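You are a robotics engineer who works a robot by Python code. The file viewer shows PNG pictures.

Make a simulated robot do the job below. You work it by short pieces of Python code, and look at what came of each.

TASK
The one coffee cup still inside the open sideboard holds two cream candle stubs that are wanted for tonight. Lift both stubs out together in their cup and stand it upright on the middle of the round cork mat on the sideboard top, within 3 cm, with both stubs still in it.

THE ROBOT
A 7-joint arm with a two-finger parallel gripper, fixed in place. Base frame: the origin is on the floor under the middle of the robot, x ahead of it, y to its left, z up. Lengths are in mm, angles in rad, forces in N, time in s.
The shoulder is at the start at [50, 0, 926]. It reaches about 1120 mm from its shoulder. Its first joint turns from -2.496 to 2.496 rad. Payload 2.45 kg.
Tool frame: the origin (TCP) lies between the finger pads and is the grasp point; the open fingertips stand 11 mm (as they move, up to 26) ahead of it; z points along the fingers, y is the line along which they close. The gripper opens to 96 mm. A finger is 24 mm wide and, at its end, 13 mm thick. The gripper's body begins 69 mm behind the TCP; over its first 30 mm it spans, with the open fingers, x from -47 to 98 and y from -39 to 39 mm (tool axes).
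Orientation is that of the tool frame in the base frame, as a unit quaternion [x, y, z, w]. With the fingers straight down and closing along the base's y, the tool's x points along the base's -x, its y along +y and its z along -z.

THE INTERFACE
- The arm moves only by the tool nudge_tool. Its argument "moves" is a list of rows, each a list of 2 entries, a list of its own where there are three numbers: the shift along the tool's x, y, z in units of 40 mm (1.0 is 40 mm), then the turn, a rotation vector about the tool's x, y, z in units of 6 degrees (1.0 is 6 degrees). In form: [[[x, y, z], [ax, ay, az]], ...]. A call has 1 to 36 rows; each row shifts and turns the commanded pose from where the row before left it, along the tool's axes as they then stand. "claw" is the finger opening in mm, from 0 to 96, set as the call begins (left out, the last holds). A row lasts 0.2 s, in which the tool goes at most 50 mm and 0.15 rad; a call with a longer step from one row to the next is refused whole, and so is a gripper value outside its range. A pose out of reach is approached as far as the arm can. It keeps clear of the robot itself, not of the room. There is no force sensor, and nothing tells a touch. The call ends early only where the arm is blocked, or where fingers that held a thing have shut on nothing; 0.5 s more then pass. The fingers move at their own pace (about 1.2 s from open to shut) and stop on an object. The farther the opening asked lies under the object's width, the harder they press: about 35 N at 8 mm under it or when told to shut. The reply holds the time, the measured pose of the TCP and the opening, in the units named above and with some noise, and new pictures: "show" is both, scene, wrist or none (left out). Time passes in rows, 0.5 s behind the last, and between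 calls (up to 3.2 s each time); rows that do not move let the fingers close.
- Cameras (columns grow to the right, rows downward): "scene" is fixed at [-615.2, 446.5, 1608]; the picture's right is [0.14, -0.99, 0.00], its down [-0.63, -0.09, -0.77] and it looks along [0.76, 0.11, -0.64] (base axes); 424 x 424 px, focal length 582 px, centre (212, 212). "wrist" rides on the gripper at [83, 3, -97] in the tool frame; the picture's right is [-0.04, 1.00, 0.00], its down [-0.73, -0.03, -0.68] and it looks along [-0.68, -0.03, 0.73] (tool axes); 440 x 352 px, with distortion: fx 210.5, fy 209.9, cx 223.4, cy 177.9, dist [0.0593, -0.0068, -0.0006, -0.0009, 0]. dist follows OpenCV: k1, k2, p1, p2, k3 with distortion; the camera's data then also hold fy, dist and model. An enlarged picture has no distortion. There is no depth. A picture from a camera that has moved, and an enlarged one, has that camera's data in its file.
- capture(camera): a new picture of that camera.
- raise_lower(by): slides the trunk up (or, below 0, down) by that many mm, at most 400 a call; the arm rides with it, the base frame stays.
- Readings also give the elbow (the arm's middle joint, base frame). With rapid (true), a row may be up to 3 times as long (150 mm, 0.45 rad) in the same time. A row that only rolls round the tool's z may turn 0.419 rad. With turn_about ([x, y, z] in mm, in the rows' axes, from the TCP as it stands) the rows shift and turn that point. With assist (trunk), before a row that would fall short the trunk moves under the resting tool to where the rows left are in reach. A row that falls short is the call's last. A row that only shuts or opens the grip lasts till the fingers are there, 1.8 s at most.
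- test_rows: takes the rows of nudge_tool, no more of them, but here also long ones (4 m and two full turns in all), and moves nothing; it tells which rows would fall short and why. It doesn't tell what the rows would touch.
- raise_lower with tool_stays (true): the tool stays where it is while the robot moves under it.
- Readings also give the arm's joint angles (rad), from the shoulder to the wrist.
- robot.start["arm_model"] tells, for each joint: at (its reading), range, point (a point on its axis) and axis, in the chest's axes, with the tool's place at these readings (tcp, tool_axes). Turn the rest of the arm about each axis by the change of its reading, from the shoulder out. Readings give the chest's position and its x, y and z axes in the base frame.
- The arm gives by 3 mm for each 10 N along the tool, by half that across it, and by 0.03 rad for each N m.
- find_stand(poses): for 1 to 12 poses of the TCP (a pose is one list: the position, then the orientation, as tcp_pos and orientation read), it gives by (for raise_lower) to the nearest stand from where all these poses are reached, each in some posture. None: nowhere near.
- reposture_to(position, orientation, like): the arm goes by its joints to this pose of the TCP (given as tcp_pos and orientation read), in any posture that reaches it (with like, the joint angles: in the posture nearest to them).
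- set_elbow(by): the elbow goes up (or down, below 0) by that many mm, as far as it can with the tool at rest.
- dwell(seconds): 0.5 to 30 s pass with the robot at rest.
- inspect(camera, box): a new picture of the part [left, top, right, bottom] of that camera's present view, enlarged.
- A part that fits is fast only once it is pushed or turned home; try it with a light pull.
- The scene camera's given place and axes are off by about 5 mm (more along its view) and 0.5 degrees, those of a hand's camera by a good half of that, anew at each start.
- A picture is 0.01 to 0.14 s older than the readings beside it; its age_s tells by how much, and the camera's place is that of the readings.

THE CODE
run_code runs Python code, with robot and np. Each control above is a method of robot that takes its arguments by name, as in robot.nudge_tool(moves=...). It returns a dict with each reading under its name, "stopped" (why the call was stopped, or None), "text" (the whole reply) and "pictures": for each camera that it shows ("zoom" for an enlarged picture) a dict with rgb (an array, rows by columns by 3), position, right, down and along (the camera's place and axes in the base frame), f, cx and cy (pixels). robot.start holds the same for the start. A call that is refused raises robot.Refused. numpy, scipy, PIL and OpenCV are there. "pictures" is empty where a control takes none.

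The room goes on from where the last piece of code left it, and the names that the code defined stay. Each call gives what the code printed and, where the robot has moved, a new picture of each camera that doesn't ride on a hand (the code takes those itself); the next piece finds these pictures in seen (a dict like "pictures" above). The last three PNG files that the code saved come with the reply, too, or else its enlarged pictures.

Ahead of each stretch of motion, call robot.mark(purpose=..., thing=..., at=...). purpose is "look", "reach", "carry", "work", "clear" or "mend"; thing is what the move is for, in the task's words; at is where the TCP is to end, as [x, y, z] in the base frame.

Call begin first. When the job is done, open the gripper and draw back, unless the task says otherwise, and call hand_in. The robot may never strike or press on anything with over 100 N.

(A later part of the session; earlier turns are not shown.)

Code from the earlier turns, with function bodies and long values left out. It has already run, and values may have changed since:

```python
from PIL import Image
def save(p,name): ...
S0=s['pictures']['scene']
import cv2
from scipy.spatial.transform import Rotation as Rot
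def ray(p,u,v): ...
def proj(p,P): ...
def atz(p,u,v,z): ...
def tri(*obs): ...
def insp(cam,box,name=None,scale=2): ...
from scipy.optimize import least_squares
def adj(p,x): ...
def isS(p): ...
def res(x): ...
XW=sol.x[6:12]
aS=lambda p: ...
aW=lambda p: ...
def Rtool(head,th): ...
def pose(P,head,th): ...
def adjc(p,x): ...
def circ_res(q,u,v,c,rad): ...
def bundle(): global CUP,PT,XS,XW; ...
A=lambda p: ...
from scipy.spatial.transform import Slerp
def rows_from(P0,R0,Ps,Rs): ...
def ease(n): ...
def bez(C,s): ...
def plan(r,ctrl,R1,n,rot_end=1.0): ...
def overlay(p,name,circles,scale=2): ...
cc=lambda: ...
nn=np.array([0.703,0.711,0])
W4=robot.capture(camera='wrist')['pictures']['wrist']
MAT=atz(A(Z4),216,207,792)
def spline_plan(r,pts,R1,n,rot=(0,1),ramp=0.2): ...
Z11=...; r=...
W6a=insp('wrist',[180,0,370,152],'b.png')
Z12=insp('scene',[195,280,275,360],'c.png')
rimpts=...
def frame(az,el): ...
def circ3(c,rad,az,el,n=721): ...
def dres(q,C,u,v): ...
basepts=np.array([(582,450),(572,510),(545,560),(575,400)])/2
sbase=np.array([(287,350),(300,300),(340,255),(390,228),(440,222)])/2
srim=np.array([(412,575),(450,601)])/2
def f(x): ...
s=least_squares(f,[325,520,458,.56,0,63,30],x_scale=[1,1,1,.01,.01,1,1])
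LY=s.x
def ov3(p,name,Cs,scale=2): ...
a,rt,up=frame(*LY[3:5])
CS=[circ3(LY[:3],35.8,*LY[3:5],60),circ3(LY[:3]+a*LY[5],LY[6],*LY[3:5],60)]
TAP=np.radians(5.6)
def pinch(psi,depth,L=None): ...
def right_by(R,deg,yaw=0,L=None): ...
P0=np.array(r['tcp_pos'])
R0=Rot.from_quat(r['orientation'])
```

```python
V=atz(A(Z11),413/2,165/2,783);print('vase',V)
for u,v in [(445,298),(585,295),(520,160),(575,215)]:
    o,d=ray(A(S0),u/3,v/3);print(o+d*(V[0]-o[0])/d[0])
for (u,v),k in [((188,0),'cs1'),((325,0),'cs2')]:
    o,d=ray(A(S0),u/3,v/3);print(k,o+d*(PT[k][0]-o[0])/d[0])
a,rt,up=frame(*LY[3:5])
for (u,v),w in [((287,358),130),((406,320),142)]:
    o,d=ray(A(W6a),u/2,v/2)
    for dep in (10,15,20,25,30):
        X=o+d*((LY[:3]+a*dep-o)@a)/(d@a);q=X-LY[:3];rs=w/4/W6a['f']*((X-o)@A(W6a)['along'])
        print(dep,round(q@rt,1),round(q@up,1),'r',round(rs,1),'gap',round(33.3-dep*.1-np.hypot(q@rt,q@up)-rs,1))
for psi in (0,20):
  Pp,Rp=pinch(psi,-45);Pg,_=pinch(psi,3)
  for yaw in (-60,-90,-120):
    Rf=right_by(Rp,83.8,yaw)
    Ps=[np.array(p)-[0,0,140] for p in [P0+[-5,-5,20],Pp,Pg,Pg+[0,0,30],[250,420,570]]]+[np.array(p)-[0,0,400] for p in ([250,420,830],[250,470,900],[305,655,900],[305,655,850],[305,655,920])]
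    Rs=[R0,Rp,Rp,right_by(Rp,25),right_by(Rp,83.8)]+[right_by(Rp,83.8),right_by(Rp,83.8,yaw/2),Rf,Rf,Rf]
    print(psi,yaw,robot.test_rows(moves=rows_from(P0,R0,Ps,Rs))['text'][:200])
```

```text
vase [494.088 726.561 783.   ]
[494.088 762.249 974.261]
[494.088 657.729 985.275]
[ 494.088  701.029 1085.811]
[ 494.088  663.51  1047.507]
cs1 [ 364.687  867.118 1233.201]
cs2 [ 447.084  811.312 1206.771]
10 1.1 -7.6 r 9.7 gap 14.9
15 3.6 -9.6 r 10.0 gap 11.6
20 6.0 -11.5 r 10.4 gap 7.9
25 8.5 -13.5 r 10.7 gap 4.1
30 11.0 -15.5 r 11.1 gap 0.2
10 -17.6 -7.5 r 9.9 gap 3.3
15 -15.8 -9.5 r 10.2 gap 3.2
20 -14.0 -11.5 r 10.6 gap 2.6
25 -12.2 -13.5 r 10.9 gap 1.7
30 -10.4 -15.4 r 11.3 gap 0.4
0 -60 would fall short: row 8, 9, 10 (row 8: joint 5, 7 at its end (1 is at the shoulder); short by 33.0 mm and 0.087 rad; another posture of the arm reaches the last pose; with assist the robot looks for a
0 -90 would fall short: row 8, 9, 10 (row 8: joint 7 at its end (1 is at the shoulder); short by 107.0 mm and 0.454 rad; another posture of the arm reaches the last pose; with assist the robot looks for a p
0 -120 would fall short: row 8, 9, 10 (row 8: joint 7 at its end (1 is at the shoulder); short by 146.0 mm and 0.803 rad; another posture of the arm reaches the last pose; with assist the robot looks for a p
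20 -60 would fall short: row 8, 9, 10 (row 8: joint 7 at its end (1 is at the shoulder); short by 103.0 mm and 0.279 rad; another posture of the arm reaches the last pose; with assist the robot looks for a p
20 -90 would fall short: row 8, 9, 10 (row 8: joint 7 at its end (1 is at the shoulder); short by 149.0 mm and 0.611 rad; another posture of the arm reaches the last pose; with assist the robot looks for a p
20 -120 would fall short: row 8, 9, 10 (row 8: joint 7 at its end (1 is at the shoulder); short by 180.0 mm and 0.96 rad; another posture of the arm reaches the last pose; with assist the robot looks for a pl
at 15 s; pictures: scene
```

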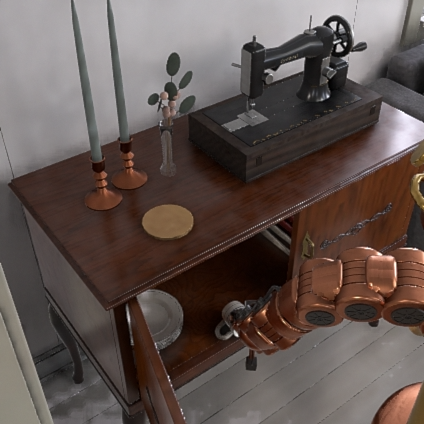

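```python
for psi in (10,25):
 Pp,Rp=pinch(psi,-45);Pg,_=pinch(psi,2)
 for dz in (100,140):
  for yaw in (-60,-90):
    Rf=right_by(Rp,83.8,yaw)
    Ps=[np.array(p)-[0,0,dz] for p in [P0+[-5,-5,20],Pp,Pg,Pg+[10,10,30],[325,495,560],[275,430,600]]]+[np.array(p)-[0,0,400] for p in ([275,430,900],[305,655,900],[325,660,850],[325,660,920])]
    Rs=[R0,Rp,Rp,right_by(Rp,25,-10),right_by(Rp,55,-45),Rf]+[Rf]*4
    print(psi,dz,yaw,robot.test_rows(moves=rows_from(P0,R0,Ps,Rs))['text'][:200])
```

```text
10 100 -60 every row is in reach
10 100 -90 every row is in reach
10 140 -60 every row is in reach
10 140 -90 every row is in reach
25 100 -60 every row is in reach
25 100 -90 every row is in reach
25 140 -60 every row is in reach
25 140 -90 every row is in reach
at 15 s; pictures: scene
```

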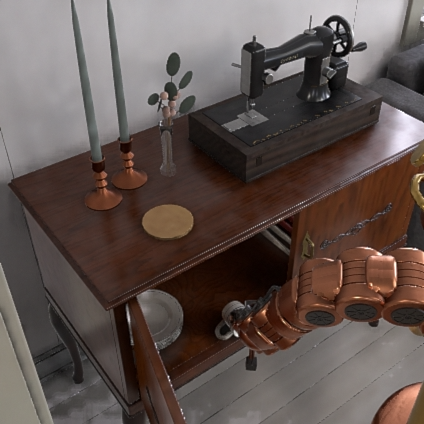

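```python
PSI=15
Pp,Rp=pinch(PSI,-45);Pg,_=pinch(PSI,2)
Rh=Slerp([0,1],Rot.concatenate([R0,Rp]))(0.45)
rows,Ps=spline_plan(r,[P0+[-4,-4,16],[292,484,536]],Rh,9,rot=(0.2,1))
print(max(np.linalg.norm(b)*6 for a_,b in rows))
rows=rows_from(P0,R0,[P0+[-1,-1,6],P0+[-3,-3,15]]+[bez([P0+[-3,-3,15],P0+[-6,-6,28],[292,484,535]],s) for s in np.arange(1,8)/7],[R0,R0]+[Slerp([0,1],Rot.concatenate([R0,Rh]))(s) for s in (.08,.22,.39,.56,.73,.89,1)])
tt=robot.test_rows(moves=rows)['text'];print(tt)
if tt.startswith('every'):
    robot.mark(purpose='mend',thing='coffee cup',at=Pp.tolist())
    r=robot.nudge_tool(moves=rows);print(r['text'])
    W7=robot.capture(camera='wrist')['pictures']['wrist'];ov3(W7,'a.png',CS)
    if not r['stopped']:
        r=robot.raise_lower(by=120,tool_stays=True);print(r['text'])
        rows=plan(r,[Pp+[0,0,15],Pp],Rp,10)
        print(robot.test_rows(moves=rows+rows_from(Pp,Rp,[Pg],[Rp]))['text'],max(np.linalg.norm(b)*6 for a_,b in rows),Pp)
```

```text
10.861305876393345
every row is in reach
t: 18.6
tcp_pos: [289.4, 484.3, 534.6]
orientation: [-0.364, 0.756, -0.072, 0.539]
opening: 55.9
joint angles: [-1.583, 0.227, -0.063, 0.565, -1.693, 0.34, 2.36]
elbow: [23.6, 359.8, 855.5]
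joints allow a turn about the tool's z of: [1.047, -0.175]
trunk travel left (down, up): [-186.0, 454.0]
chest position: [0.2, -0.1, 610.8]
chest axes: [[1.0, -0.0001, 0.0001], [0.0001, 1.0, -0.0003], [-0.0001, 0.0003, 1.0]]
t: 21.5
tcp_pos: [291.8, 483.9, 533.6]
orientation: [-0.364, 0.756, -0.072, 0.539]
opening: 55.9
joint angles: [-1.581, 0.274, -0.061, 0.559, -1.749, 0.351, 2.485]
elbow: [24.0, 383.6, 863.2]
out of reach, approached as far as the arm can: row 1
trunk travel left (down, up): [-235.0, 405.0]
chest position: [1.1, -0.6, 659.4]
chest axes: [[1.0, 0.0, 0.0001], [0.0, 1.0, -0.0003], [-0.0001, 0.0003, 1.0]]
every row is in reach 7.649785618319646 [297.534 478.451 498.579]
at 22 s; pictures: scene, a.png
```

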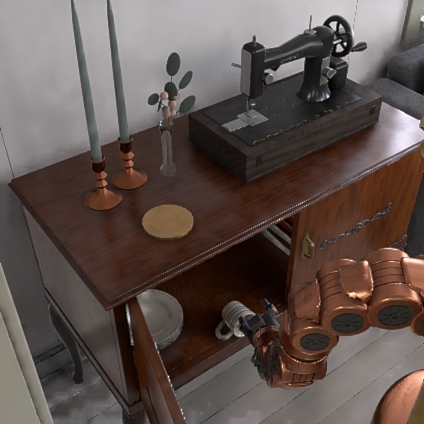

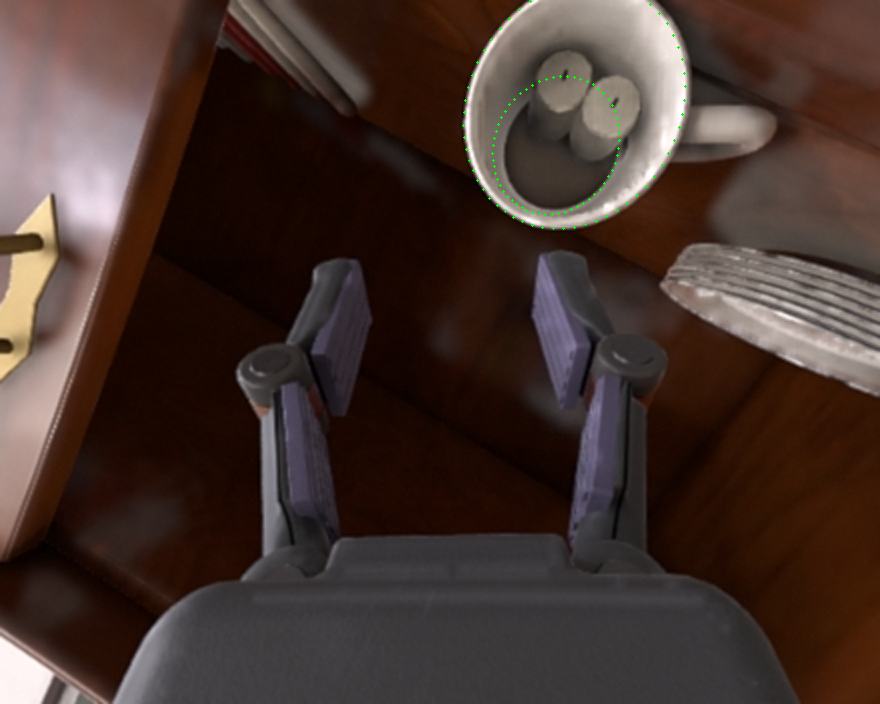

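```python
r=robot.nudge_tool(moves=rows,claw=28);print(r['text'])
W8=robot.capture(camera='wrist')['pictures']['wrist'];ov3(W8,'a.png',CS)
Z13=insp('scene',[195,270,345,420]);ov3(Z13,'b.png',CS)
```

```text
t: 24.1
tcp_pos: [297.4, 479.7, 497.4]
orientation: [0.655, -0.413, 0.185, -0.605]
opening: 28.1
joint angles: [-1.52, 0.358, -0.241, 0.635, -2.079, 0.461, 2.41]
elbow: [-7.4, 371.4, 744.0]
joints allow a turn about the tool's z of: [0.698, 0.0]
trunk travel left (down, up): [-235.0, 405.0]
chest position: [1.1, -0.6, 659.5]
chest axes: [[1.0, 0.0, 0.0], [0.0, 1.0, -0.0003], [0.0, 0.0003, 1.0]]
at 24 s; pictures: scene, a.png, b.png
```

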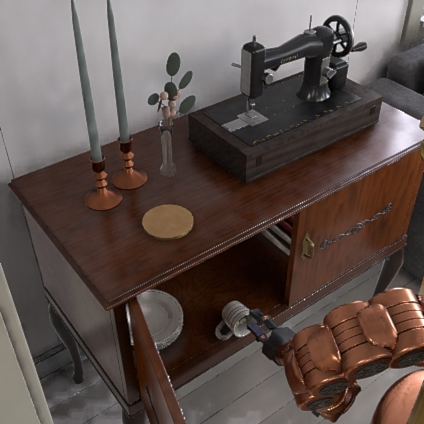

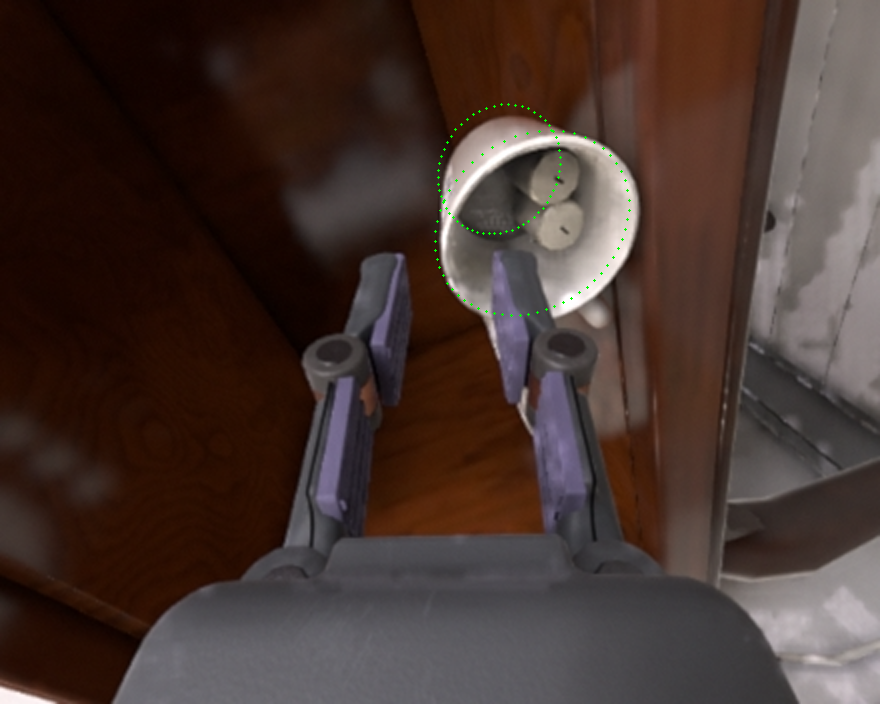

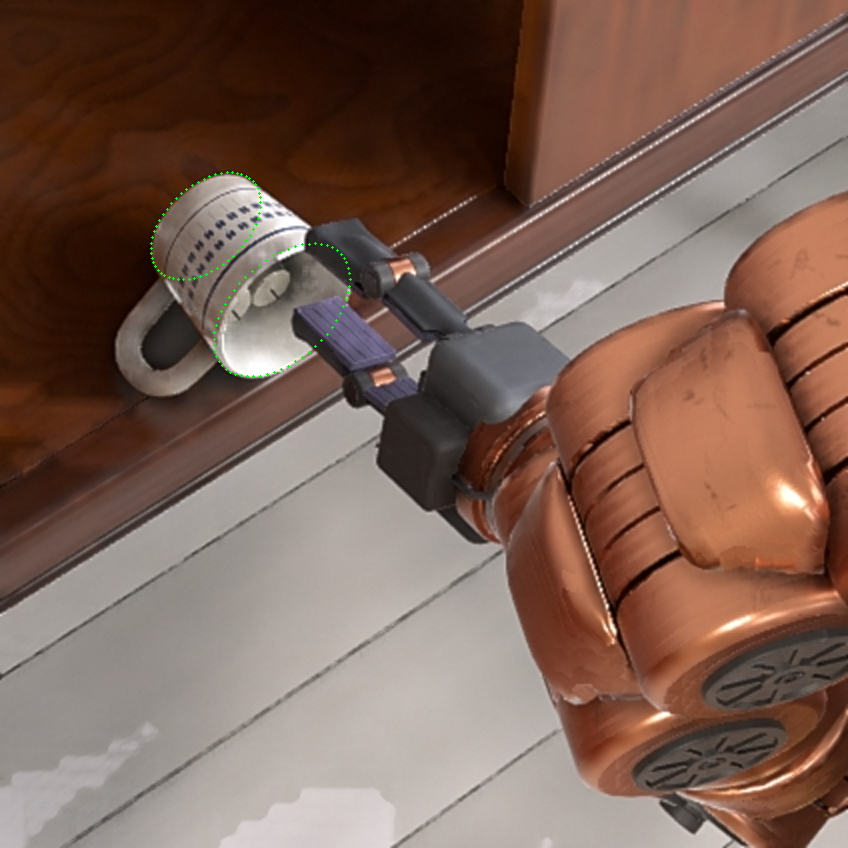

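```python
W8a=insp('wrist',[165,45,335,181])
Rc=Rot.from_quat(r['orientation']);Pc=np.array(r['tcp_pos'])
fing=[Pc+Rc.apply([[x,y,z] for z in np.linspace(-18,25,12)]) for x in(-12,12) for y in (-14,14)]
ov3(W8a,'a.png',CS+fing)
```

```text
at 24 s; pictures: a.png
```

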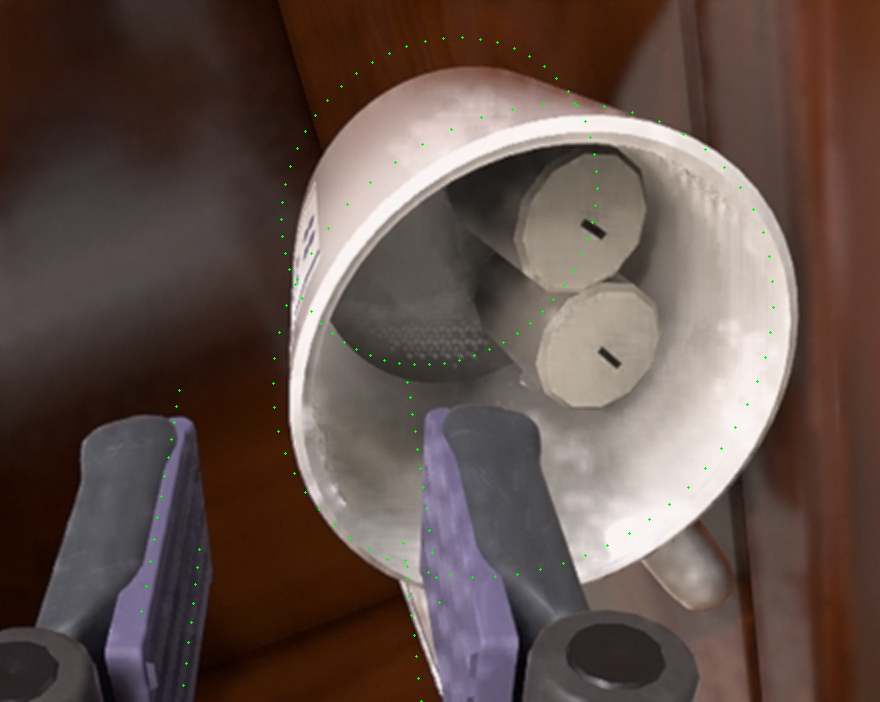

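```python
XW_old=XW.copy();XW=XW.copy();XW[0]-=1.9;XW[1]-=1.5
rim8=np.array([(289,390),(300,315),(335,245),(400,178),(490,130),(595,114),(680,132),(750,180),(788,245),(798,315),(785,395),(745,470),(690,527),(620,568),(360,560),(305,490)])/2
base8=np.array([(330,150),(370,103),(420,75),(470,66),(510,70)])/2
def f(x):
    a,_,_=frame(x[3],x[4]);C=circ3(x[:3],35.8,x[3],x[4]);B=circ3(x[:3]+a*x[5],x[6],x[3],x[4])
    return [dres(A(W8a),C,*p) for p in rim8]+[dres(A(W8a),B,*p)/2 for p in base8]+[(x[5]-62)/2,(x[6]-29.5)/1]
s=least_squares(f,LY,x_scale=[1,1,1,.01,.01,1,1]);L8=s.x;print(s.cost,L8,np.degrees(L8[3:5]),LY)
Pg,Rg=pinch(PSI,2,L8);print(Pg,Rc.inv().apply(Pg-Pc),np.degrees((Rc.inv()*Rg).as_rotvec()))
rows=plan(r,[Pg],Rg,6);print(robot.test_rows(moves=rows)['text'])
```

```text
6.28673643183227 [320.391 508.34  457.985   0.726  -0.112  61.594  28.766] [41.62  -6.396] [322.631 511.818 457.369   0.689  -0.108  63.371  29.43 ]
[330.274 505.59  489.733] [ 1.575 -1.28  42.493] [-0.892 -2.127 -0.467]
every row is in reach
at 24 s; pictures: scene
```

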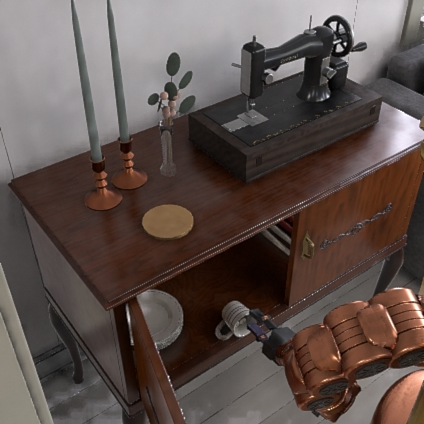

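```python
LM=(LY+2*L8)/3
Pg,Rg=pinch(PSI,2,LM)
robot.mark(purpose='mend',thing='coffee cup',at=Pg.tolist())
r=robot.nudge_tool(moves=plan(r,[Pg],Rg,6));print(r['text'])
a,rt,up=frame(*L8[3:5]);CS=[circ3(L8[:3],35.8,*L8[3:5],60),circ3(L8[:3]+a*L8[5],L8[6],*L8[3:5],60)]
W9=robot.capture(camera='wrist')['pictures']['wrist'];ov3(W9,'a.png',CS)
Z14=insp('scene',[205,285,285,365]);ov3(Z14,'b.png',CS)
```

```text
t: 25.8
tcp_pos: [331.2, 506.3, 489.5]
orientation: [0.661, -0.405, 0.178, -0.607]
opening: 28.1
joint angles: [-1.354, 0.361, -0.311, 0.606, -2.143, 0.445, 2.372]
elbow: [31.9, 383.5, 738.8]
joints allow a turn about the tool's z of: [1.222, -0.524]
trunk travel left (down, up): [-235.0, 405.0]
chest position: [1.1, -0.6, 659.4]
chest axes: [[1.0, 0.0, 0.0], [0.0, 1.0, -0.0003], [0.0, 0.0003, 1.0]]
at 26 s; pictures: scene, a.png, b.png
```

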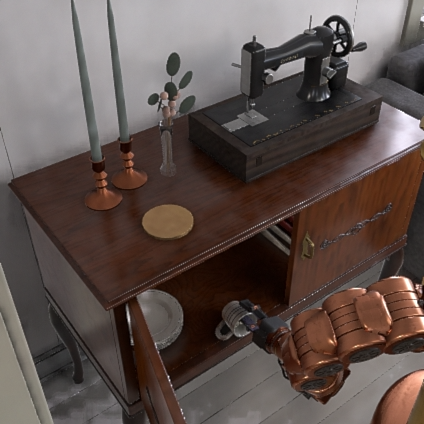

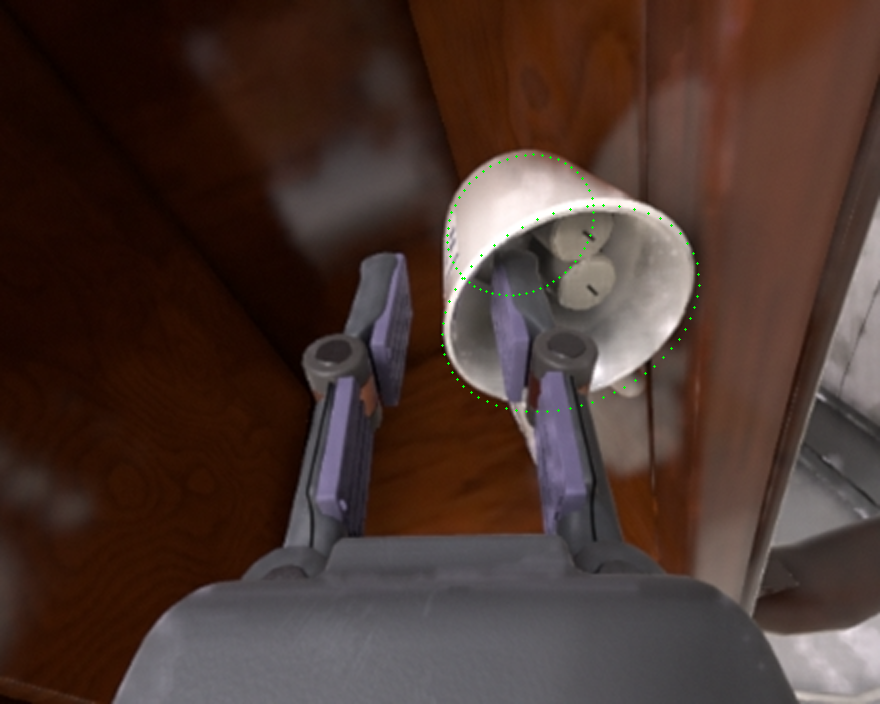

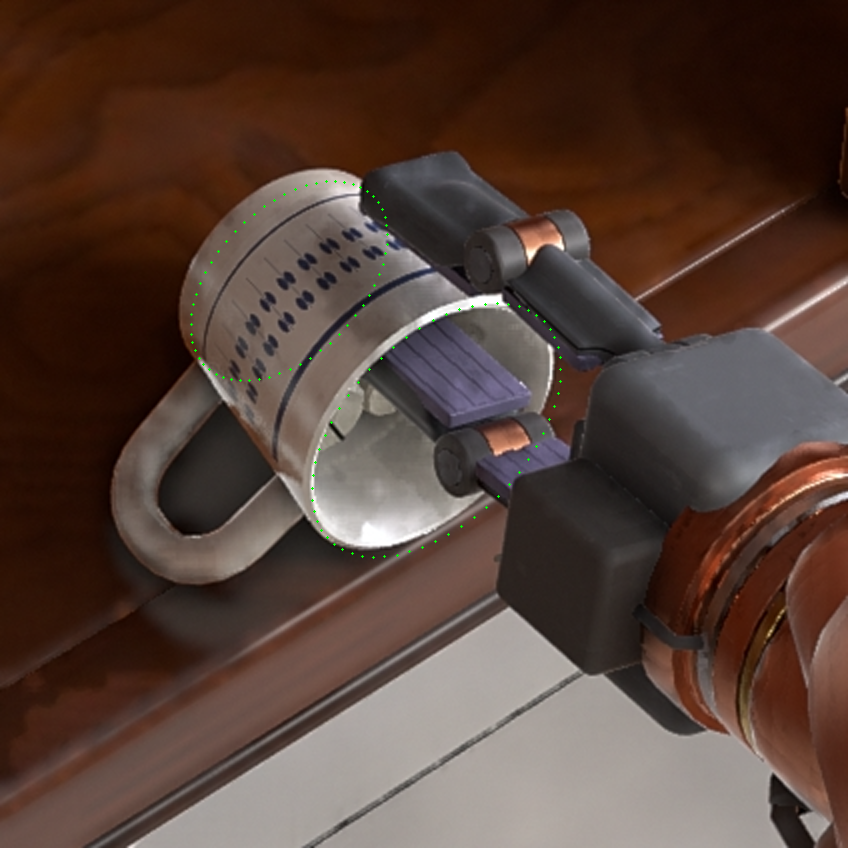

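```python
r=robot.nudge_tool(moves=[[[0,0,4.5/40],[0,0,0]]])
r=robot.nudge_tool(moves=[[[0,0,0],[0,0,0]]]*2,claw=0);print(r['text']);rP=r
W10=robot.capture(camera='wrist')['pictures']['wrist']
W10a=insp('wrist',[180,62,360,206],'a.png')
Z15=insp('scene',[205,285,285,365],'b.png')
```

```text
t: 27.6
tcp_pos: [334.0, 508.0, 488.4]
orientation: [0.663, -0.402, 0.175, -0.606]
opening: 5.5
joint angles: [-1.333, 0.363, -0.319, 0.604, -2.155, 0.445, 2.372]
elbow: [36.6, 380.5, 738.6]
joints allow a turn about the tool's z of: [1.222, -0.698]
trunk travel left (down, up): [-235.0, 405.0]
chest position: [1.1, -0.6, 659.4]
chest axes: [[1.0, 0.0, 0.0], [0.0, 1.0, -0.0004], [0.0, 0.0004, 1.0]]
at 28 s; pictures: scene, a.png, b.png
```

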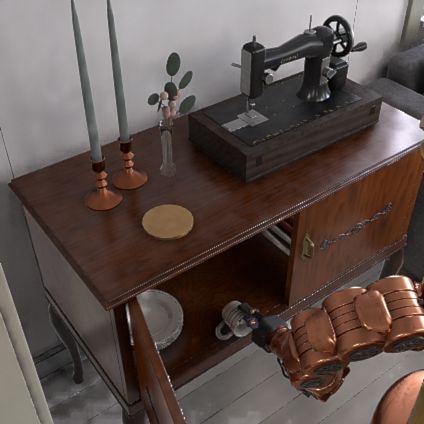

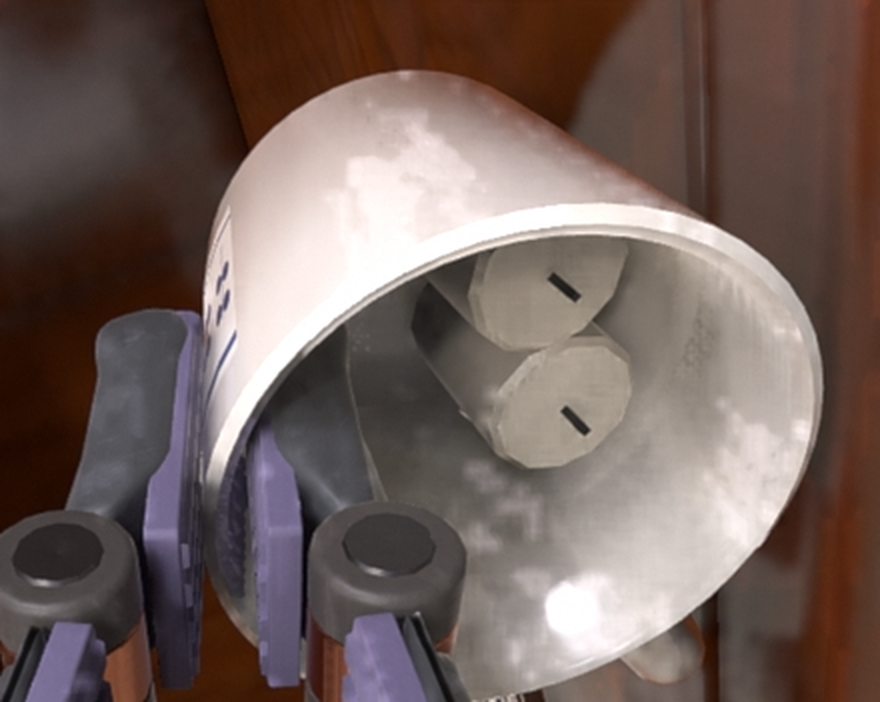

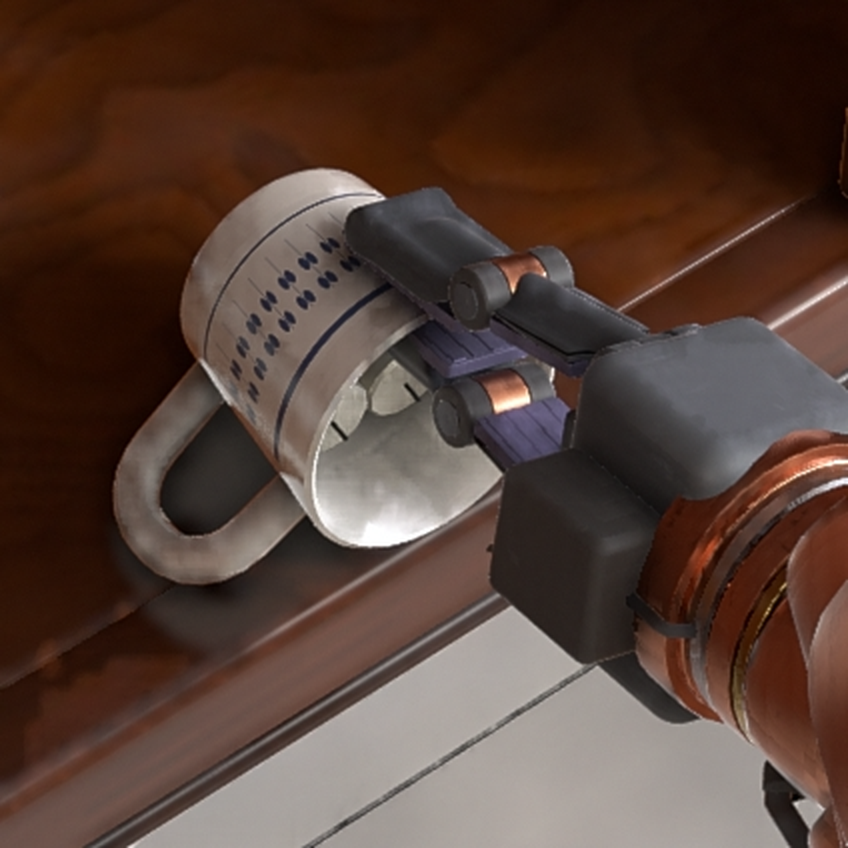

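```python
PgM=np.array(rP['tcp_pos']);RgM=Rot.from_quat(rP['orientation'])
a,rt,up=frame(*LY[3:5]);piv=LY[:3]+a*64-up*29.5
def stA(s):
    Q=right_by(Rot.identity(),22*s,-8*s);return piv+Q.apply(PgM-piv)+[0,0,12*min(1,s*1.5)],Q*RgM
PA,RA=zip(*[stA(s) for s in ease(8)])
rowsA=rows_from(PgM,RgM,PA,RA)
YAW=-75;PB_end=np.array([282,382,575.])
def stB(s):
    return bez([PA[-1],PA[-1]+[-15,-20,45],[295,410,570],PB_end],s),right_by(RgM,22+(83.8-22)*s**1.15,-8+(YAW+8)*s**0.9)
PB,RB=zip(*[stB(s) for s in ease(20)])
for p,q in zip(PB,RB):
    w=p-q.apply([0,0,211]);Q=q*RgM.inv();bot=p+Q.apply(circ3(LY[:3]+a*65,30,*LY[3:5],40)-PgM)
    print(p.round(),'wrist n,z',round(w@nn),round(w[2]),'edge',round(np.hypot(576-w@nn,max(0,760-w[2]))),'door',round((w[:2]-[106,706])@[.499,-.867]),'cup low',round(bot[:,2].min()))
Rf=RB[-1];off=(Rf*RgM.inv()).apply(PgM-LY[:3]);print(off)
ex=[PB_end,[MAT[0]+off[0],MAT[1]+off[1],900-330],[MAT[0]+off[0],MAT[1]+off[1],848-330],[MAT[0]+off[0],MAT[1]+off[1],930-330]]
print(robot.test_rows(moves=rows_from(PgM,RgM,list(PA)+list(PB)+ex[1:],list(RA)+list(RB)+[Rf]*3))['text'])
robot.mark(purpose='mend',thing='coffee cup with both candle stubs',at=PA[-1].tolist())
r=robot.nudge_tool(moves=rowsA);print(r['text'])
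W11a=insp('wrist',[180,62,360,206],'a.png')
Z16=insp('scene',[190,260,290,360],'b.png')
```

```text
[353. 527. 518.] wrist n,z 452 637 edge 175 door 289 cup low 434
[351. 525. 521.] wrist n,z 454 644 edge 169 door 283 cup low 437
[349. 522. 526.] wrist n,z 456 653 edge 161 door 277 cup low 441
[347. 518. 531.] wrist n,z 458 664 edge 152 door 270 cup low 445
[343. 512. 536.] wrist n,z 461 677 edge 142 door 265 cup low 450
[339. 504. 541.] wrist n,z 464 691 edge 131 door 261 cup low 455
[334. 495. 547.] wrist n,z 468 705 edge 121 door 259 cup low 460
[329. 484. 552.] wrist n,z 471 720 edge 113 door 260 cup low 465
[323. 471. 556.] wrist n,z 473 733 edge 106 door 265 cup low 470
[317. 458. 560.] wrist n,z 475 746 edge 102 door 273 cup low 475
[311. 445. 564.] wrist n,z 476 757 edge 100 door 284 cup low 480
[305. 433. 567.] wrist n,z 476 765 edge 100 door 297 cup low 484
[300. 421. 569.] wrist n,z 475 773 edge 101 door 312 cup low 489
[295. 411. 571.] wrist n,z 474 778 edge 102 door 328 cup low 494
[291. 402. 572.] wrist n,z 472 781 edge 104 door 343 cup low 498
[288. 395. 573.] wrist n,z 469 783 edge 107 door 357 cup low 502
[286. 390. 574.] wrist n,z 467 784 edge 109 door 369 cup low 506
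[284. 386. 574.] wrist n,z 465 785 edge 111 door 380 cup low 509
[283. 383. 575.] wrist n,z 463 785 edge 113 door 387 cup low 511
[282. 382. 575.] wrist n,z 462 785 edge 114 door 392 cup low 513
[ 19.75  -26.607  -2.961]
every row is in reach
t: 29.7
tcp_pos: [353.3, 529.6, 516.4]
orientation: [0.714, -0.516, 0.155, -0.446]
opening: 5.5
joint angles: [-1.164, 0.255, -0.389, 0.546, -2.272, 0.171, 2.243]
elbow: [60.7, 370.0, 851.4]
joints allow a turn about the tool's z of: [1.92, -0.175]
trunk travel left (down, up): [-235.0, 405.0]
chest position: [1.1, -0.6, 659.4]
chest axes: [[1.0, 0.0, 0.0], [0.0, 1.0, -0.0003], [0.0, 0.0003, 1.0]]
at 30 s; pictures: scene, a.png, b.png
```

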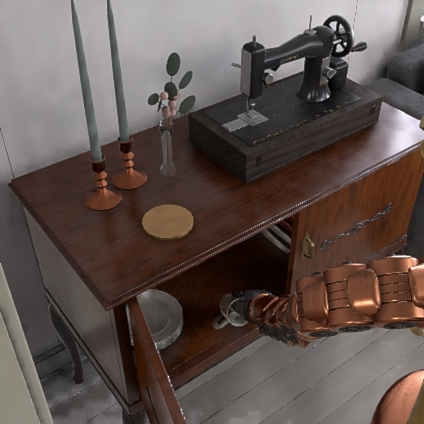

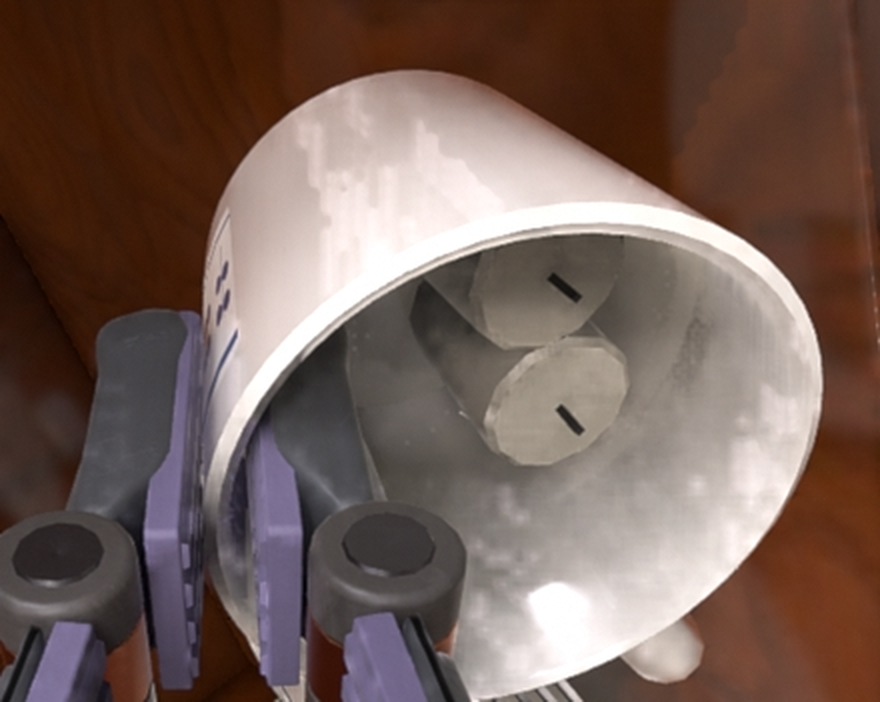

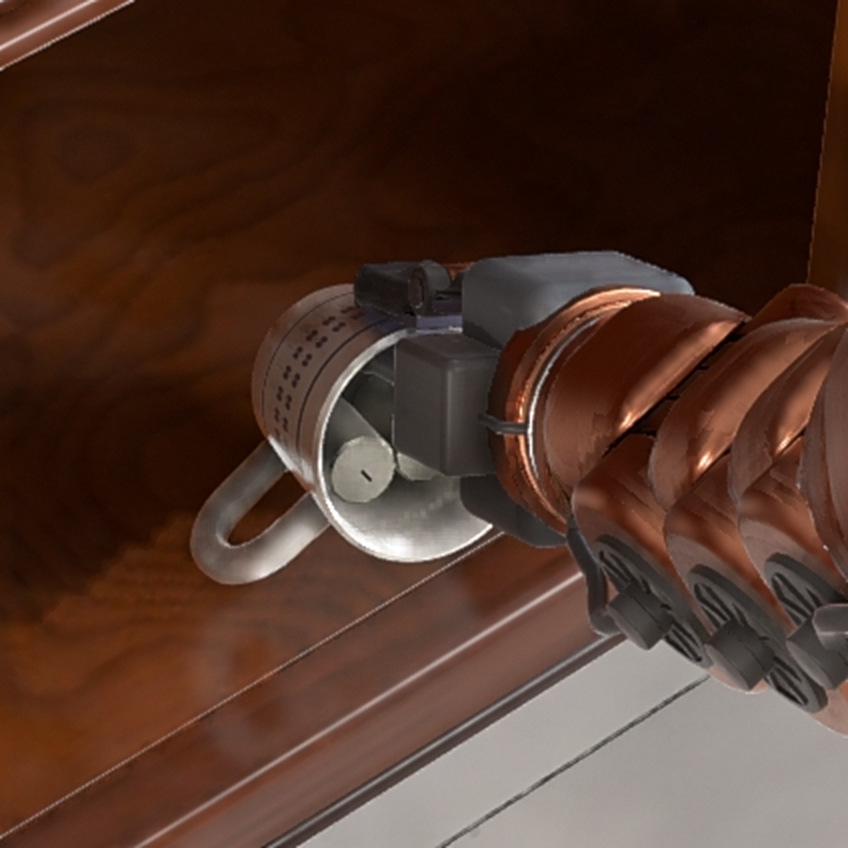

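```python
PB_end=np.array([272,370,550.]);Pc=np.array(r['tcp_pos']);Rc=Rot.from_quat(r['orientation'])
def stB(s):
    return bez([Pc,Pc+[-25,-45,22],[282,392,546],PB_end],s),right_by(RgM,22+(83.8-22)*s**1.2,-8+(YAW+8)*s**0.9)
PB,RB=zip(*[stB(s) for s in ease(22)])
print([round(np.hypot(576-w@nn,max(0,760-w[2]))) for w in [p-q.apply([0,0,211]) for p,q in zip(PB,RB)]])
print([round((p+(q*RgM.inv()).apply(circ3(LY[:3]+a*65,30,*LY[3:5],40)-PgM))[:,2].min()) for p,q in zip(PB,RB)])
rowsB=rows_from(Pc,Rc,PB,RB)
tt=robot.test_rows(moves=rows_from(Pc,Rc,list(PB)+ex[1:],list(RB)+[Rf]*3))['text'];print(tt)
if tt.startswith('every'):
    robot.mark(purpose='mend',thing='coffee cup with both candle stubs',at=PB_end.tolist())
    r=robot.nudge_tool(moves=rowsB);print(r['text'])
    W12a=insp('wrist',[180,62,360,206],'a.png')
    W12=robot.capture(camera='wrist')['pictures']['wrist'];ov3(W12,'b.png',[])
```

```text
[176, 174, 170, 166, 160, 155, 148, 142, 136, 131, 127, 124, 123, 122, 122, 123, 124, 125, 127, 128, 129, 130]
[434, 435, 436, 438, 440, 441, 444, 446, 448, 451, 454, 457, 461, 464, 468, 472, 475, 479, 482, 485, 487, 488]
every row is in reach
t: 35.0
tcp_pos: [273.1, 370.5, 550.7]
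orientation: [-0.342, 0.938, 0.057, -0.005]
opening: 5.5
joint angles: [-1.162, 0.117, 0.473, 0.522, -1.134, 0.284, 0.941]
elbow: [303.9, 173.0, 954.9]
joints allow a turn about the tool's z of: [3.491, -4.014]
trunk travel left (down, up): [-235.0, 405.0]
chest position: [1.1, -0.6, 659.4]
chest axes: [[1.0, 0.0, 0.0], [0.0, 1.0, -0.0002], [0.0, 0.0002, 1.0]]
at 35 s; pictures: scene, a.png, b.png
```

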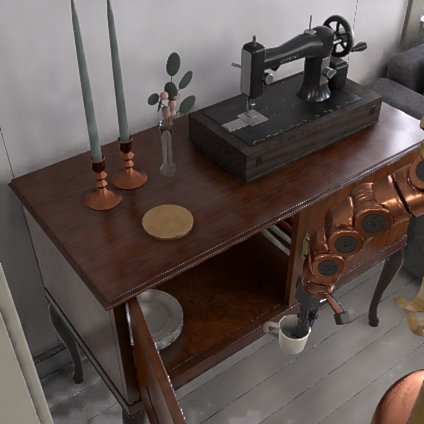

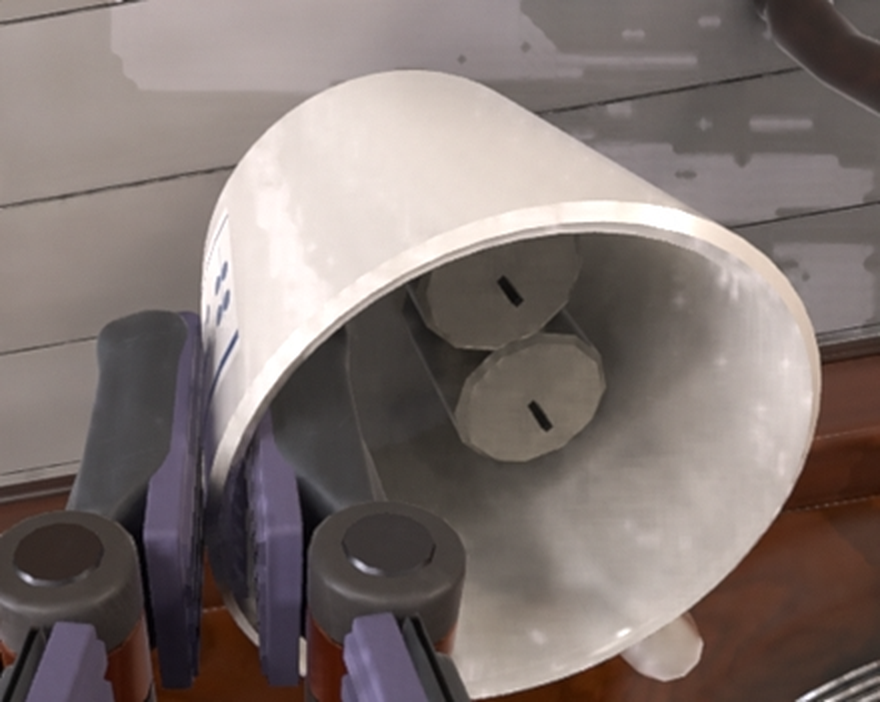

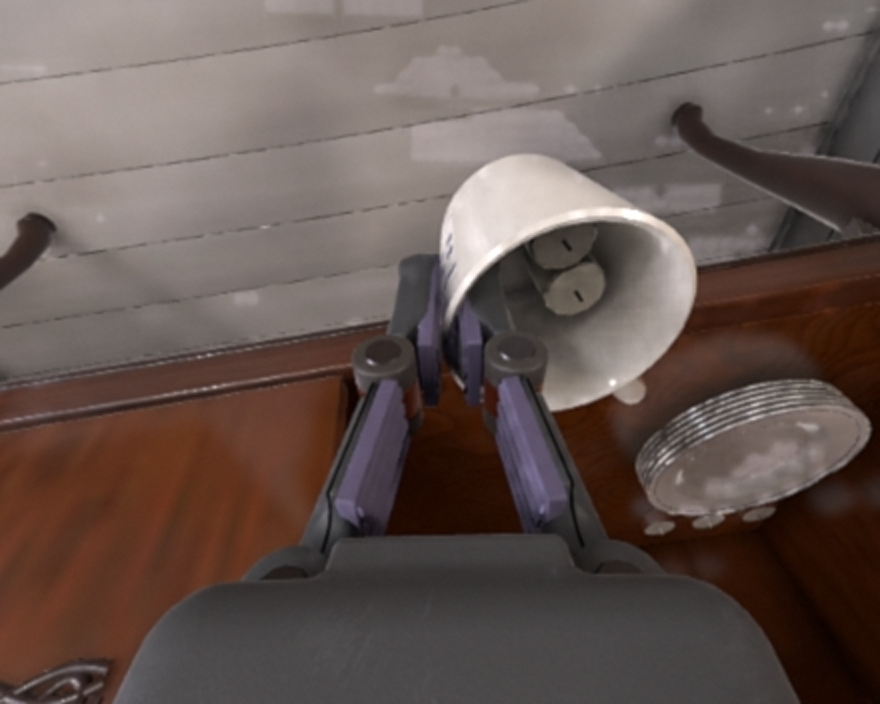

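```python
robot.mark(purpose='carry',thing='coffee cup with both candle stubs',at=[324,661,855])
r=robot.raise_lower(by=335);print(r['text'])
W13=robot.capture(camera='wrist')['pictures']['wrist'];overlay(W13,'a.png',[(MAT,55)])
Pc=np.array(r['tcp_pos']);Rc=Rot.from_quat(r['orientation'])
def cupC(r):
    Pc=np.array(r['tcp_pos']);Q=Rot.from_quat(r['orientation'])*RgM.inv()
    return [Pc+Q.apply(circ3(LY[:3],35.8,*LY[3:5],60)-PgM),Pc+Q.apply(circ3(LY[:3]+a*63.4,29.4,*LY[3:5],60)-PgM)]
u,v=proj(A(S0),Pc+[-20,26,-25])[0]
Z17=insp('scene',[int(u-40),int(v-40),int(u+40),int(v+40)]);ov3(Z17,'b.png',cupC(r))
HOV=np.array([MAT[0]+off[0],MAT[1]+off[1],880])
rows=plan(r,[[300,520,915],HOV+[0,-10,25],HOV],Rf,16)
print(robot.test_rows(moves=rows+rows_from(HOV,Rf,[HOV-[0,0,32],HOV+[0,0,50],HOV+[-60,-150,90]],[Rf]*3))['text'])
```

```text
t: 40.0
tcp_pos: [271.5, 370.3, 884.2]
orientation: [-0.341, 0.938, 0.056, -0.006]
opening: 5.5
joint angles: [-1.168, 0.117, 0.482, 0.522, -1.154, 0.288, 0.951]
elbow: [305.7, 168.4, 1287.0]
trunk travel left (down, up): [-570.0, 70.0]
chest position: [0.1, 1.1, 995.9]
chest axes: [[1.0, 0.0, 0.0], [0.0, 1.0, -0.0002], [0.0, 0.0002, 1.0]]
every row is in reach
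at 40 s; pictures: scene, a.png, b.png
```

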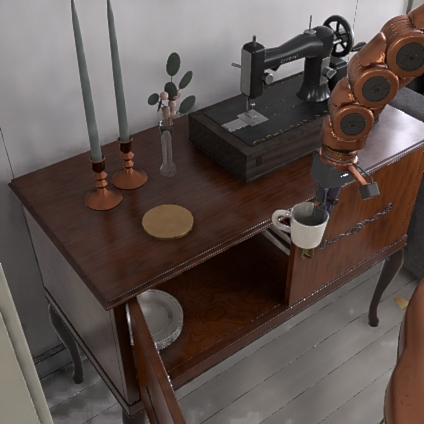

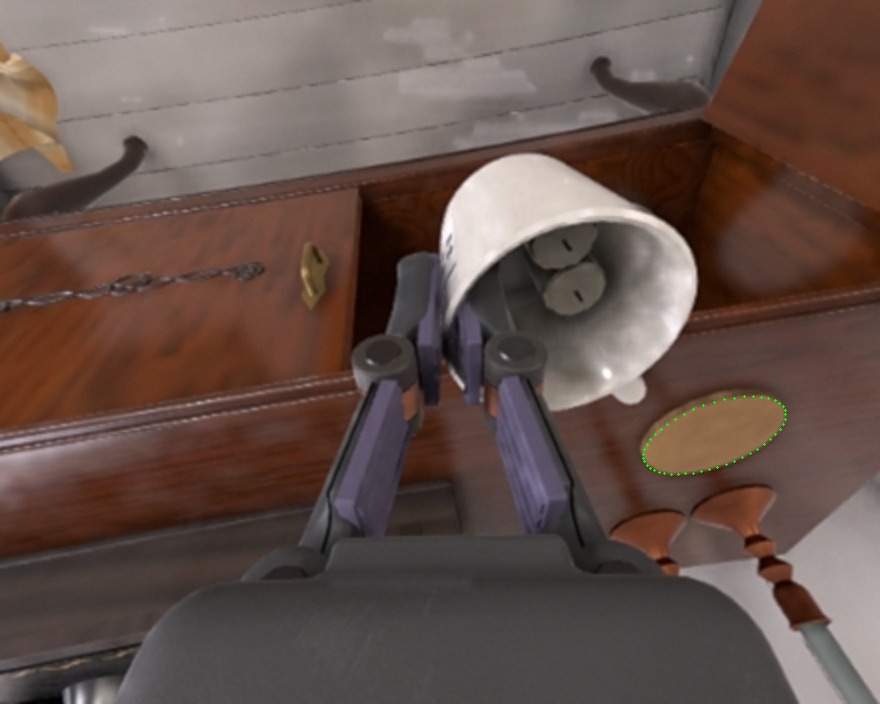

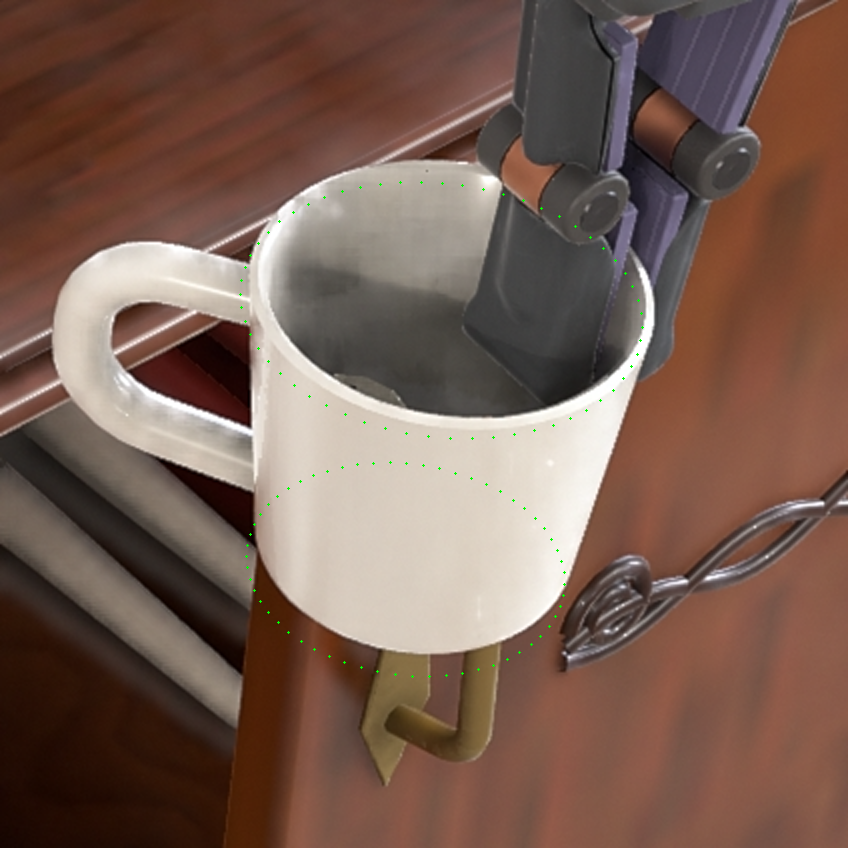

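```python
W13a=insp('wrist',[310,180,405,256])
r=robot.nudge_tool(moves=rows);print(r['text'])
W14=robot.capture(camera='wrist')['pictures']['wrist']
W14a=insp('wrist',[170,30,370,190]);overlay(W14a,'a.png',[(MAT,55)])
Z18=insp('scene',[120,155,215,250]);t_=np.linspace(0,2*np.pi,60);MC=lambda c,R=55:c+R*np.c_[np.cos(t_),np.sin(t_),0*t_]
ov3(Z18,'b.png',cupC(r)+[MC(MAT)]);ov3(W13a,'c.png',[MC(MAT)])
```

```text
t: 43.5
tcp_pos: [324.6, 659.9, 880.4]
orientation: [-0.341, 0.938, 0.056, -0.006]
opening: 5.5
joint angles: [-1.667, 0.443, 0.353, 0.031, -0.058, 0.524, 0.274]
elbow: [212.3, 441.6, 1175.4]
joints allow a turn about the tool's z of: [0.0, -3.665]
trunk travel left (down, up): [-570.0, 70.0]
chest position: [0.1, 1.4, 995.6]
chest axes: [[1.0, 0.0, -0.0001], [0.0, 1.0, -0.0005], [0.0001, 0.0005, 1.0]]
at 43 s; pictures: scene, a.png, b.png, c.png
```

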